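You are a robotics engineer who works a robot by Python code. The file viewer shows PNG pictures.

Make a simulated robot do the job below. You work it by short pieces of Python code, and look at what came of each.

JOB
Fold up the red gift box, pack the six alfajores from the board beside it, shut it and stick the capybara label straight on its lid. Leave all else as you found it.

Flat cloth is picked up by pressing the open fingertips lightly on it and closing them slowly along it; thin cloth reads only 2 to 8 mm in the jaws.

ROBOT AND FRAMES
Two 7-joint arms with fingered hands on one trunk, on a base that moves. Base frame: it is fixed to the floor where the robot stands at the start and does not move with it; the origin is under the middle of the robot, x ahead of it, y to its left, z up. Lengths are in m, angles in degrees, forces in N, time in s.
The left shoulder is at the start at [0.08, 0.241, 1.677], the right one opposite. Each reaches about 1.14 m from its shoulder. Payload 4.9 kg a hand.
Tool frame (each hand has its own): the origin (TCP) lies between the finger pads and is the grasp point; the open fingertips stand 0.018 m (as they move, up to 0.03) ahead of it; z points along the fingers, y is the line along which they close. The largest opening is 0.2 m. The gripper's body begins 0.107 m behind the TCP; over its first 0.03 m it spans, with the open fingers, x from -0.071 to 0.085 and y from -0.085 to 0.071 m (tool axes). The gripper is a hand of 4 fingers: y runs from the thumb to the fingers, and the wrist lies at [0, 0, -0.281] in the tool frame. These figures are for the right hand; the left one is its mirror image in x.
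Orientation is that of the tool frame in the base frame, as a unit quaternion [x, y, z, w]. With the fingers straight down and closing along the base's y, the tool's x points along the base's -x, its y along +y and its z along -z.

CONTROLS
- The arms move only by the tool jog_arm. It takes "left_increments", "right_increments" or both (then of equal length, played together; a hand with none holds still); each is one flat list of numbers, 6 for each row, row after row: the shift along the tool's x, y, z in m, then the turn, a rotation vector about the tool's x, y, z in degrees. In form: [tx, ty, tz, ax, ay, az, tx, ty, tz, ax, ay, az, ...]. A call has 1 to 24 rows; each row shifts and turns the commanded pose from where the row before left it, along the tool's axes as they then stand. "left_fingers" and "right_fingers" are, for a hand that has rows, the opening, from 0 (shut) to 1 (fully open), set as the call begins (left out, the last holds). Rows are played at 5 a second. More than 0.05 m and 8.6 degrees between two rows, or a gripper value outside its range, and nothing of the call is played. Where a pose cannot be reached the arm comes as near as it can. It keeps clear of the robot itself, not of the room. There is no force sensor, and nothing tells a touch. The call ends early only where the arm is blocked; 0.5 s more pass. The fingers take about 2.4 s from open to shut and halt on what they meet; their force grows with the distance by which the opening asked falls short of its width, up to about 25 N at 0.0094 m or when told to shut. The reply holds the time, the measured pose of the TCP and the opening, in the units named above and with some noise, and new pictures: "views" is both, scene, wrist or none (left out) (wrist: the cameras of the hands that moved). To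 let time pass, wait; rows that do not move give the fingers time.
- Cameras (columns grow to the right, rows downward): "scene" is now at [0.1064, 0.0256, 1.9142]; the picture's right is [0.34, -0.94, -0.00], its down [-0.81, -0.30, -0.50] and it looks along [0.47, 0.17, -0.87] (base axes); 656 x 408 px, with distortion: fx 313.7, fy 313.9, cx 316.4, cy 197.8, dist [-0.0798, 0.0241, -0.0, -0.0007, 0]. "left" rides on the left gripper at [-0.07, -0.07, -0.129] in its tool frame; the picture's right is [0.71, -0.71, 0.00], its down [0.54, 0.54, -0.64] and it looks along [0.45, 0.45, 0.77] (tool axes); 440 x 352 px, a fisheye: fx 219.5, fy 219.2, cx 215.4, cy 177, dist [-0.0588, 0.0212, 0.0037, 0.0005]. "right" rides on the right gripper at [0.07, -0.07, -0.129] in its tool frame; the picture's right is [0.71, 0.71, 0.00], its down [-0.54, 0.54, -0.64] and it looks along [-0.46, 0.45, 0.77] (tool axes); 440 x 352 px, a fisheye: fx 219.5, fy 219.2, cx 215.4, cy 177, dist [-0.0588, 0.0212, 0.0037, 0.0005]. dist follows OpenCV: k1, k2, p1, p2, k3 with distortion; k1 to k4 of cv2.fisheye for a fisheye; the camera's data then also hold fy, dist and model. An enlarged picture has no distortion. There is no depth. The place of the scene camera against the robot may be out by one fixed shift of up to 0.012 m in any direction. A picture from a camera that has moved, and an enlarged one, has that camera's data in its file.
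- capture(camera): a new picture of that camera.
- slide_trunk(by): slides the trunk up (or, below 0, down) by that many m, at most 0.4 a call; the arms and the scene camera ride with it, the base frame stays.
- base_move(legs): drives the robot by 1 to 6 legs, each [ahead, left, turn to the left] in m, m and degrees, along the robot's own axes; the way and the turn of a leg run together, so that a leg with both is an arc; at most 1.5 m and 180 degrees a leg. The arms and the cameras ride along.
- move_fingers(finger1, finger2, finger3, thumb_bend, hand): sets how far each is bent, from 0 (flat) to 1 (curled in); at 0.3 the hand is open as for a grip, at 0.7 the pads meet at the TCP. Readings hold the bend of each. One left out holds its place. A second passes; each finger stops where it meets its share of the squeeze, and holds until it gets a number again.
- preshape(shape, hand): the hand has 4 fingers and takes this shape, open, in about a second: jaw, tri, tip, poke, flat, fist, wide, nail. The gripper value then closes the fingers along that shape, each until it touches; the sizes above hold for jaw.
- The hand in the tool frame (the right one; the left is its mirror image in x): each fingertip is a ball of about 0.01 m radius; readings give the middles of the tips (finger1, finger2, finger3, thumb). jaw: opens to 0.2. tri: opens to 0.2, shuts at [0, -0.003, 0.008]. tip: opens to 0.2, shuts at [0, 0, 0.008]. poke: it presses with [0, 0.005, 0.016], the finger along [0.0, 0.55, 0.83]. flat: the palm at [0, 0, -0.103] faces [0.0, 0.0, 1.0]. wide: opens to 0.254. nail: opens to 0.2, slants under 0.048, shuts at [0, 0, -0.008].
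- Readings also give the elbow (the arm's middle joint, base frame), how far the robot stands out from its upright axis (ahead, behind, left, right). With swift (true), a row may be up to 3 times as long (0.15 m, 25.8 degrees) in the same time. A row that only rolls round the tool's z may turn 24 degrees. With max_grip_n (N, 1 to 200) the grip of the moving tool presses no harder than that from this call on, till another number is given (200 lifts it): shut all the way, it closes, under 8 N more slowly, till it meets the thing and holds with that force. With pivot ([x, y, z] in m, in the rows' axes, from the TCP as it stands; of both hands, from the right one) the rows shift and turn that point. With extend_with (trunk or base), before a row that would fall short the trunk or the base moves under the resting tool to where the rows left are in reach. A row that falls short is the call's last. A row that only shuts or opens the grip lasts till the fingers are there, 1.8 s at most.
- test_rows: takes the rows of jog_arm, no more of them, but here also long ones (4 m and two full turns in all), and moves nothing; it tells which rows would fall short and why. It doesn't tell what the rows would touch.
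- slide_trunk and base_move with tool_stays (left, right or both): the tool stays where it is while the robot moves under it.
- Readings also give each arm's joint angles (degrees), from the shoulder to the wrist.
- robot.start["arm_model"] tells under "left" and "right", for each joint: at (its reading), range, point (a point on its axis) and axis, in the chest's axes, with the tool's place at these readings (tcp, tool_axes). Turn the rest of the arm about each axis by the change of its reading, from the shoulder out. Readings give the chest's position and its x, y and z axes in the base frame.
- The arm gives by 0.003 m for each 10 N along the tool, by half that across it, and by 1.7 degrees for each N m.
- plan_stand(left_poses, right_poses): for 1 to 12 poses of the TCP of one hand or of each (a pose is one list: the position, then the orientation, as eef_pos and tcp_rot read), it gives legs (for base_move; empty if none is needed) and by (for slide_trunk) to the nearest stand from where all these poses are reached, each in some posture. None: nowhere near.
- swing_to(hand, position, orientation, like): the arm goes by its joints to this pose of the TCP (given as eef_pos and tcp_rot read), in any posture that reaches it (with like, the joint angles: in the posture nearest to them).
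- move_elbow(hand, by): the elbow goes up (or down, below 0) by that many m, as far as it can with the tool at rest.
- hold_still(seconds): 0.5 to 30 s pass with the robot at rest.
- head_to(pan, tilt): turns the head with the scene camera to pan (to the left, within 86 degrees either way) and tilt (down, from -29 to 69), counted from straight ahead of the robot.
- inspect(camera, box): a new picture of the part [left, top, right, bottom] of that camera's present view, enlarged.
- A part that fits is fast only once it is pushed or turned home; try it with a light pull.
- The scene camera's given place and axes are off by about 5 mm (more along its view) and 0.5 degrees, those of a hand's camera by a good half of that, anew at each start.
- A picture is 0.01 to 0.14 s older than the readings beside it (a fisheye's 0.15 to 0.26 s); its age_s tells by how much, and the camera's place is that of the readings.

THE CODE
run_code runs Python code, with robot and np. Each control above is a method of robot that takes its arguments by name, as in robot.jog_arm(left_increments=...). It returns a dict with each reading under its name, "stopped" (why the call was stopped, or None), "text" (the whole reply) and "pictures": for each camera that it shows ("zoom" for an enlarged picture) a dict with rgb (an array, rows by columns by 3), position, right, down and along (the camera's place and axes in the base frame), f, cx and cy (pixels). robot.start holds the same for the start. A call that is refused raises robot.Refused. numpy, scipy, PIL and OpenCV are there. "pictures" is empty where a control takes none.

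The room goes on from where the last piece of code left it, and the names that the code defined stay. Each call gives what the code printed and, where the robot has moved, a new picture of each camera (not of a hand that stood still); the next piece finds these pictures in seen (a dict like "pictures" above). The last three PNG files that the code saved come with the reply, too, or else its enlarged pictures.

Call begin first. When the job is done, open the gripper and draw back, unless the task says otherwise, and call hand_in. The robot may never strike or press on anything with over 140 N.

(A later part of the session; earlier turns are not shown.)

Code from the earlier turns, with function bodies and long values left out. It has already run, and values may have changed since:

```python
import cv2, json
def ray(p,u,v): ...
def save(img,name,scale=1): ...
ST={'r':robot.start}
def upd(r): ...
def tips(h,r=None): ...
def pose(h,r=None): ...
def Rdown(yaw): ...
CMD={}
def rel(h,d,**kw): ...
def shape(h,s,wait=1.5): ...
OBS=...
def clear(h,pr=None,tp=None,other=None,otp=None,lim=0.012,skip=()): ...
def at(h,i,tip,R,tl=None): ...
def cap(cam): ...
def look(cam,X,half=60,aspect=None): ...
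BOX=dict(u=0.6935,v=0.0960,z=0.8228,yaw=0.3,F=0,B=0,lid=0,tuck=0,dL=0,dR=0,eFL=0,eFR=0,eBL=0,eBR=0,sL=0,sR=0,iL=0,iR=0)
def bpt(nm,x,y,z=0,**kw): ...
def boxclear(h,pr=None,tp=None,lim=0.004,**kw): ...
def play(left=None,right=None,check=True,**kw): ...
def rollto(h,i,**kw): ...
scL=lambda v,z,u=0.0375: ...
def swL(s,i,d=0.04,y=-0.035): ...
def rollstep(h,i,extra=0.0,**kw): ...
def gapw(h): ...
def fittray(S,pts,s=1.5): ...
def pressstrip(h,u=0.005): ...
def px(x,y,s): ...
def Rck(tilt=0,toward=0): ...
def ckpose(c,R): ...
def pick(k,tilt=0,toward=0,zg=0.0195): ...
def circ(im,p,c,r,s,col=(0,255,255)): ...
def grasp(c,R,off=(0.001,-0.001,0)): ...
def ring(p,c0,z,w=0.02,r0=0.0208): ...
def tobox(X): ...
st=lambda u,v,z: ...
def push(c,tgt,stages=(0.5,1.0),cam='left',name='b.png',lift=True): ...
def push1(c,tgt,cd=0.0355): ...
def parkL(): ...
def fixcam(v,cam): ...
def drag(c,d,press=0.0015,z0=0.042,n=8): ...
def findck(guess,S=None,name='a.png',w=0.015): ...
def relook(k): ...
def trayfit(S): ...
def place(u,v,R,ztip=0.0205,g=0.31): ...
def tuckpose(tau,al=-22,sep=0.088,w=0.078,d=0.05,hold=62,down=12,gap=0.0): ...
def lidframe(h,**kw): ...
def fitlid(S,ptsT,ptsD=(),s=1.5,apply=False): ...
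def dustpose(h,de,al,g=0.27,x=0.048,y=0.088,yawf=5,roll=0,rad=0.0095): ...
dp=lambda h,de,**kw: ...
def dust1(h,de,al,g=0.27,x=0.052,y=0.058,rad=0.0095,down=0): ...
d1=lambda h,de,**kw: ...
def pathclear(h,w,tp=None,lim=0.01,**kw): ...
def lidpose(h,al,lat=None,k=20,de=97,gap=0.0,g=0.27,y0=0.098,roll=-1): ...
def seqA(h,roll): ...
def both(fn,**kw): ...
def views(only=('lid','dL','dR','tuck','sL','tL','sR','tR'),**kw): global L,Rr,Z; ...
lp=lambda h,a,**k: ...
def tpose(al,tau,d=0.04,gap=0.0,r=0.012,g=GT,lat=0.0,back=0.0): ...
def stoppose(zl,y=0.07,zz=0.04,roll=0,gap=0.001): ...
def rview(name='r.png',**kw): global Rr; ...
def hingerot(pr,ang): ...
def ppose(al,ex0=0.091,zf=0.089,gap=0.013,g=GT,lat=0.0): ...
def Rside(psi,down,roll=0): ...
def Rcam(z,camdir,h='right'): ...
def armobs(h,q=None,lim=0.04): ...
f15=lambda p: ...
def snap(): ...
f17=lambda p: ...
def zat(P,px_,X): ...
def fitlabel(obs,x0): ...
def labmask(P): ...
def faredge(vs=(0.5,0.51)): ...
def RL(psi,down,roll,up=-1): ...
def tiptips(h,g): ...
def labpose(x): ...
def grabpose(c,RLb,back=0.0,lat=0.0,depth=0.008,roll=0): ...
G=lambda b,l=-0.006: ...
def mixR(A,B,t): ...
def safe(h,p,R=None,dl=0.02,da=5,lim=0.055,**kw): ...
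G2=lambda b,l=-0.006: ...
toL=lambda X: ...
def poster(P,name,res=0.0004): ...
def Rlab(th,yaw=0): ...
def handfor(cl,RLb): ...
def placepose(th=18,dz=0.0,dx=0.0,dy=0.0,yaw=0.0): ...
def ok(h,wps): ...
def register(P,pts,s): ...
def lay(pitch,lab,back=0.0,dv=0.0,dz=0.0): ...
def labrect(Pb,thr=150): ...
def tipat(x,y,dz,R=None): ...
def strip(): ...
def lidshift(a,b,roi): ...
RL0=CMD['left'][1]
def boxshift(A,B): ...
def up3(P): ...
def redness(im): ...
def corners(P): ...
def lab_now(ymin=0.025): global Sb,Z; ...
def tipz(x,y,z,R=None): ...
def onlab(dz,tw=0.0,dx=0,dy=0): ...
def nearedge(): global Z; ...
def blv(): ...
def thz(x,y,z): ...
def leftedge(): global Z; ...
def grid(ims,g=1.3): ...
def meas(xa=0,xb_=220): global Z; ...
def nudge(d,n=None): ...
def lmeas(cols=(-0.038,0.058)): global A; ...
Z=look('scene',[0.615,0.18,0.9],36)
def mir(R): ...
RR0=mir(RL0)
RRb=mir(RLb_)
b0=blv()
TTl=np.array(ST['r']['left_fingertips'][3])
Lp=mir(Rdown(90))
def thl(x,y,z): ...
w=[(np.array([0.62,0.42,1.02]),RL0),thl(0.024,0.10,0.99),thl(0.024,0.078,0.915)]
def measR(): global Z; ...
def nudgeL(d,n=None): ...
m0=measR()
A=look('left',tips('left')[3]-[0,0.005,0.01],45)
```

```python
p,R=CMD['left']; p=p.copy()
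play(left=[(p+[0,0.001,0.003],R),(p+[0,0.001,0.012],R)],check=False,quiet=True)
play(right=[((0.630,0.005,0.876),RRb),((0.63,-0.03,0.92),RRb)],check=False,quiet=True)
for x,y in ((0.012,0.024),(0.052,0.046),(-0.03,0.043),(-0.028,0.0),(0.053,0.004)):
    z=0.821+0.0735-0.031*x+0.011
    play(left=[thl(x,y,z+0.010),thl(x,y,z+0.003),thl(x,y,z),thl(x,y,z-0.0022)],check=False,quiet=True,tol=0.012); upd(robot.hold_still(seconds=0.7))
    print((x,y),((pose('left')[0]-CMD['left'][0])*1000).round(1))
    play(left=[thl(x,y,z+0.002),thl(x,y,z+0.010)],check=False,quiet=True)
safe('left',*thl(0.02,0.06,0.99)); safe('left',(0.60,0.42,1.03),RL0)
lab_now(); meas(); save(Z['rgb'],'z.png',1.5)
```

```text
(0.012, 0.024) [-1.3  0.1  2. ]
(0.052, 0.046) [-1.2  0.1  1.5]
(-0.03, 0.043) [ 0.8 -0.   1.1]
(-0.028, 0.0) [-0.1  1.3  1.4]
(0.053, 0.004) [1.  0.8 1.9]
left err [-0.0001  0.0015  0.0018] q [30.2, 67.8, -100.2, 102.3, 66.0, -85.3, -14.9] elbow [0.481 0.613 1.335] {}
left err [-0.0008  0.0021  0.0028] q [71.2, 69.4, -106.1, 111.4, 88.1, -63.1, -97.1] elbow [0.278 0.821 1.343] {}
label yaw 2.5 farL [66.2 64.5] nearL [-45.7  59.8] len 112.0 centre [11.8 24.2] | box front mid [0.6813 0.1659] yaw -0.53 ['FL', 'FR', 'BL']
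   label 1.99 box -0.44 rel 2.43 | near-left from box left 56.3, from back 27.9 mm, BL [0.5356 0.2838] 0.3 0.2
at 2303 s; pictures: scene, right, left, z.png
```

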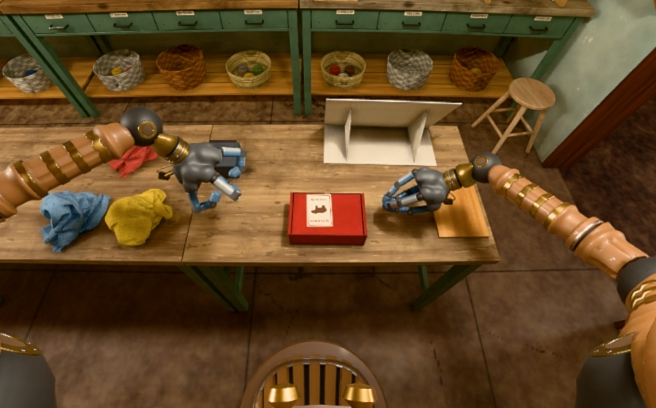

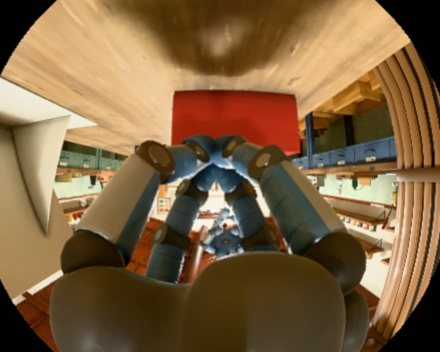

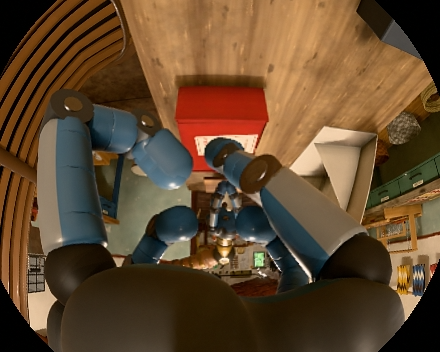

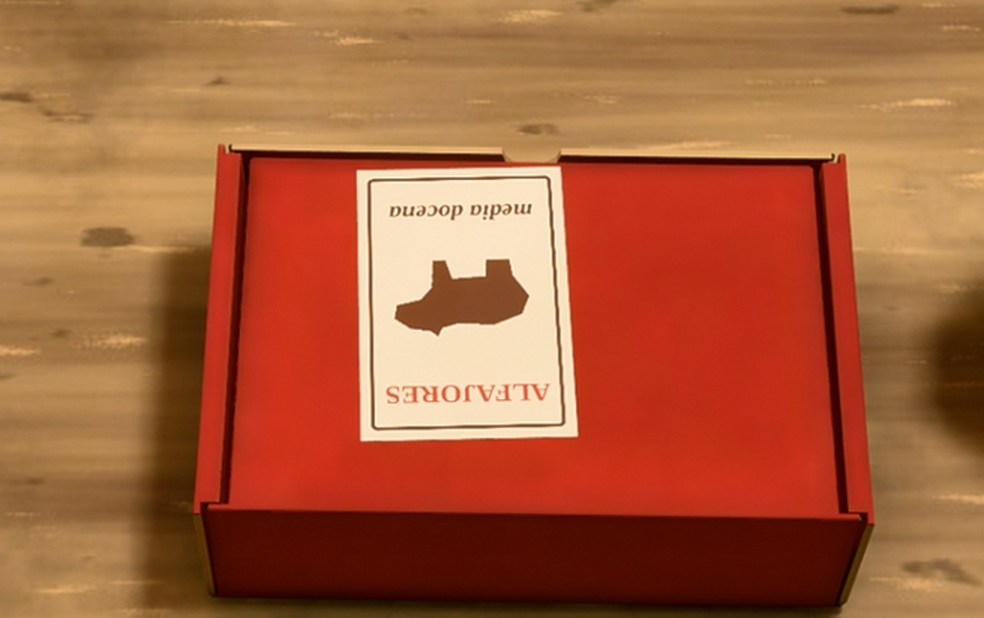

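```python
safe('right',(0.61,-0.06,1.0),RR0)
shape('left','jaw',wait=1.0)
play(left=[((0.60,0.43,1.0),RL0)],right=[((0.61,-0.07,0.99),RR0)],lf=1.0,rf=1.0,grip=200); upd(robot.hold_still(seconds=10))
A=look('left',bpt('base',0,0.04,0.06),62); save(A['rgb'],'l.png',2)
B=look('right',bpt('base',0,-0.03,0.06),62); save(B['rgb'],'r.png',2)
S=cap('scene'); save(np.vstack([robot.start['pictures']['scene']['rgb'],S['rgb']]),'s.png',1.5)
```

```text
right err [ 0.0004  0.001  -0.0029] q [70.4, 74.5, -112.5, 105.1, 95.7, -55.3, -106.0] elbow [ 0.287 -0.429  1.375] {}
left at [0.5984 0.4313 1.0029] err [-0.0016  0.0013  0.0029] 0.4 deg
right at [ 0.6112 -0.0685  0.9881] err [ 0.0012  0.0015 -0.0019] 0.3 deg
at 2320 s; pictures: scene, right, left, l.png, r.png, s.png
```

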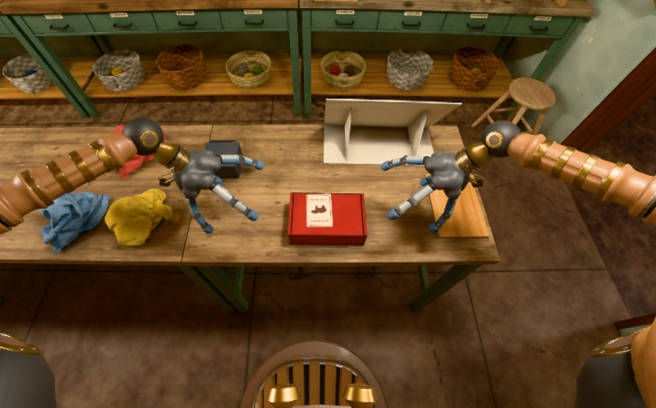

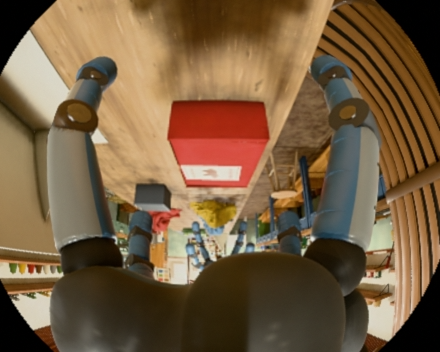

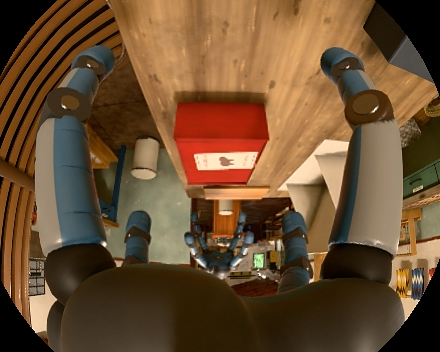

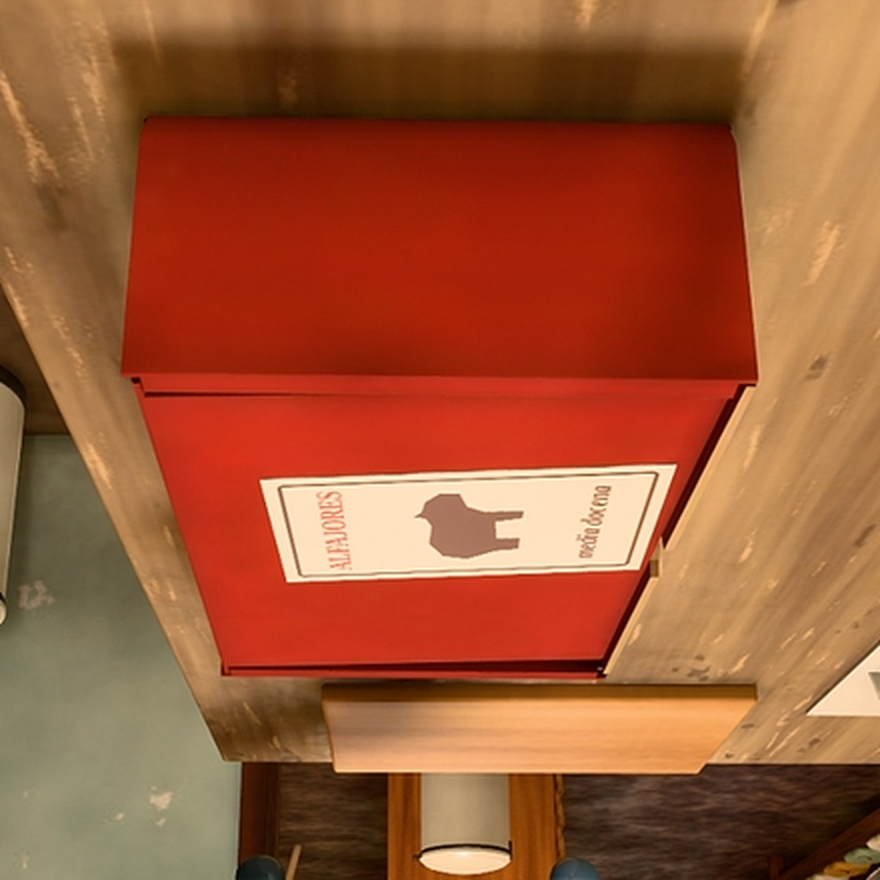

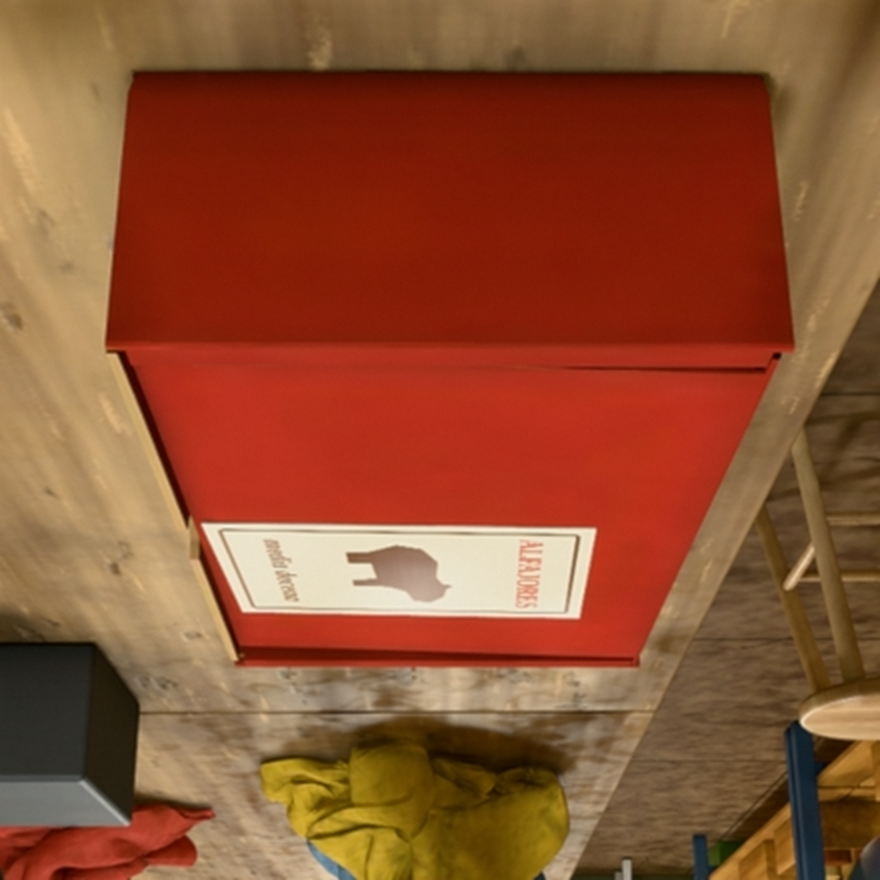

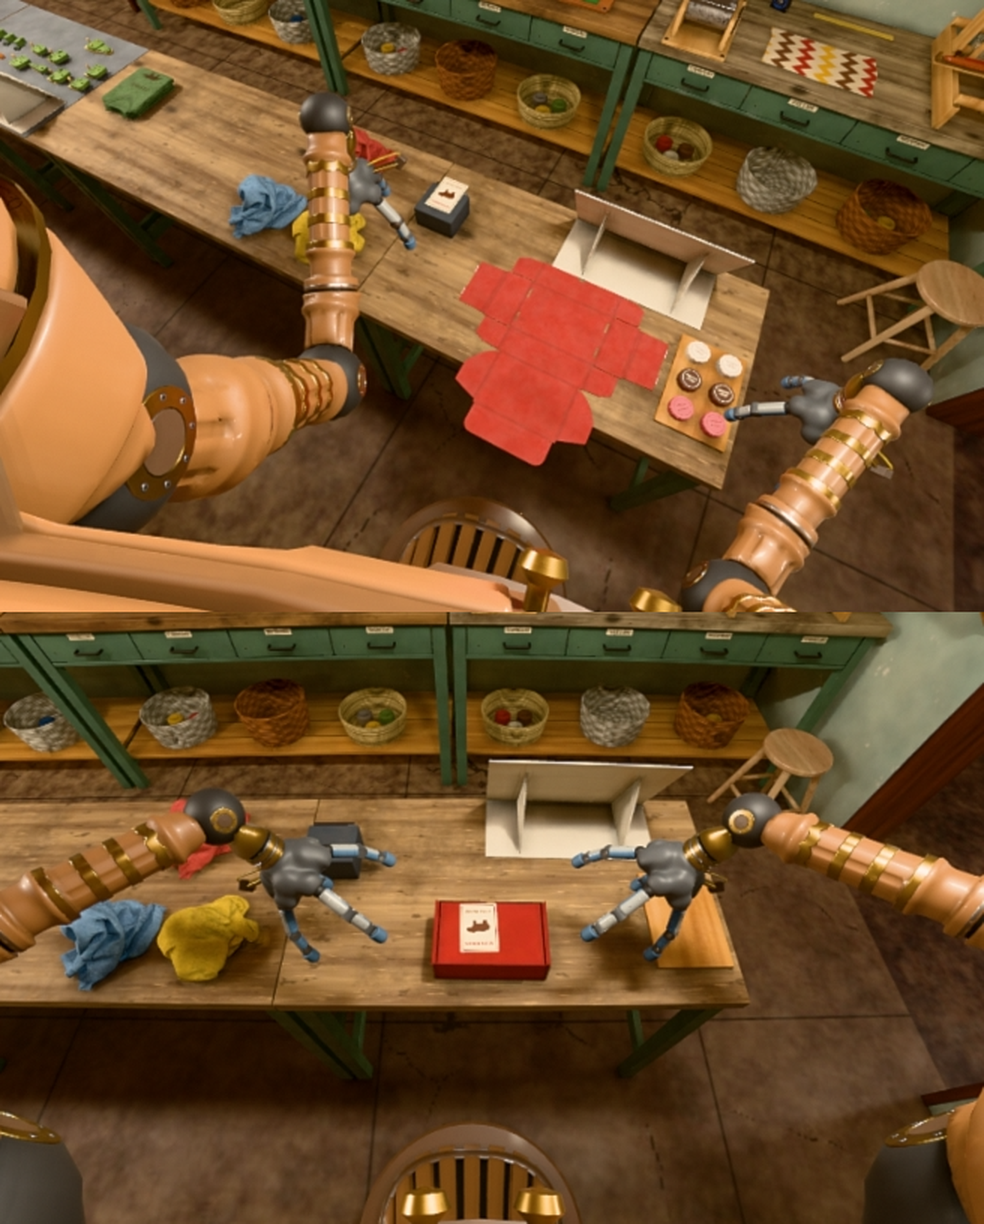

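```python
wl=[((0.54,0.50,1.12),RL0)]; wr=[((0.54,-0.16,1.12),RR0)]
if ok('left',wl): safe('left',*wl[0])
if ok('right',wr): safe('right',*wr[0])
upd(robot.hold_still(seconds=3)); lab_now(); save(Z['rgb'],'z.png',1.5)
print(ST['r']['left_finger_gap'],ST['r']['right_finger_gap'])
```

```text
left err [-0.0015  0.001   0.0011] q [84.5, 76.5, -101.5, 121.7, 96.9, -69.2, -100.9] elbow [0.188 0.87  1.399] {}
right err [ 0.0007  0.0024 -0.0027] q [86.2, 84.2, -106.0, 116.6, 105.2, -63.9, -111.6] elbow [ 0.173 -0.478  1.455] {}
label yaw 2.5 farL [65.8 64.6] nearL [-46.   59.4] len 112.0 centre [11.6 24. ] | box front mid [0.6814 0.166 ] yaw -0.54 ['FL', 'FR', 'BL']
0.1998 0.1993
at 2336 s; pictures: scene, right, left, z.png
```

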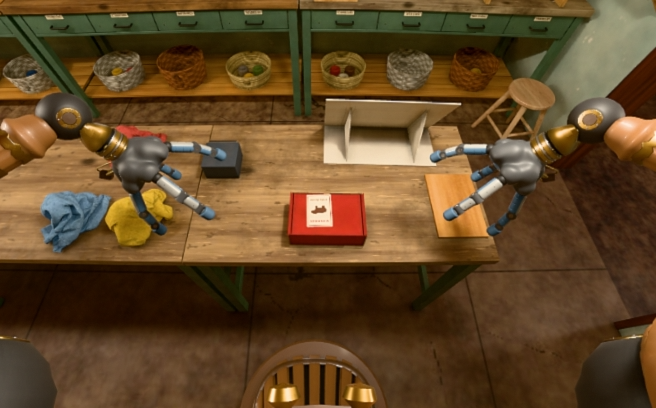

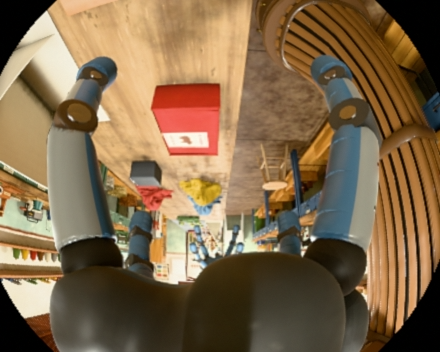

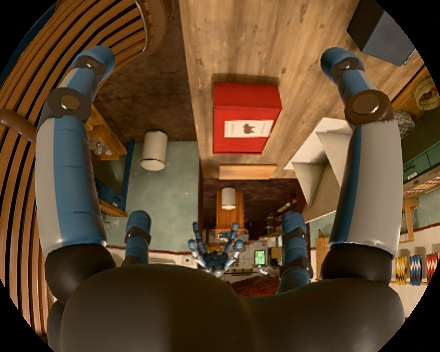

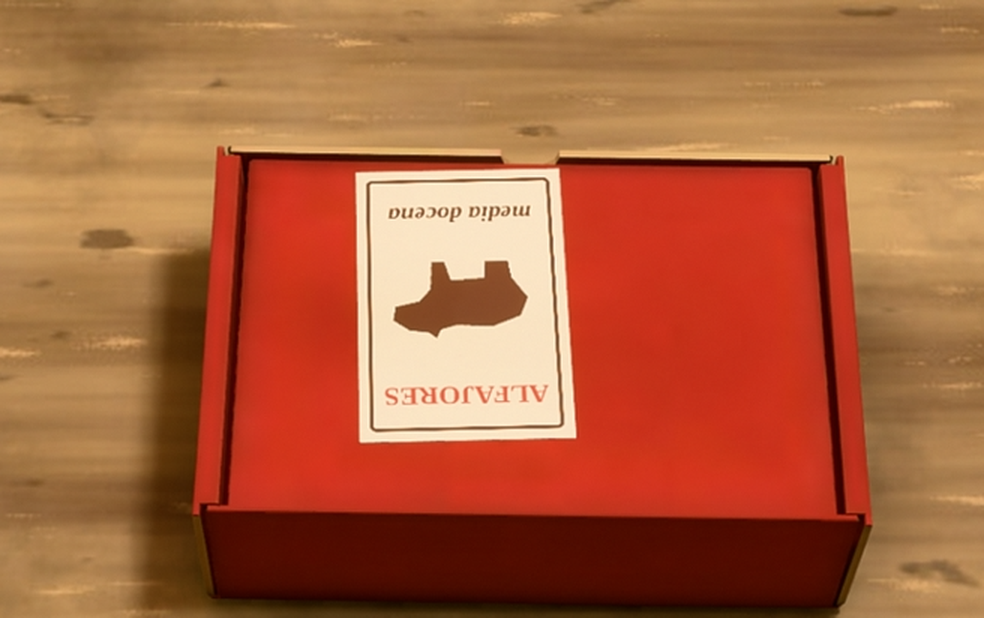

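Request:
hand_in()

```text
Handed in.
```

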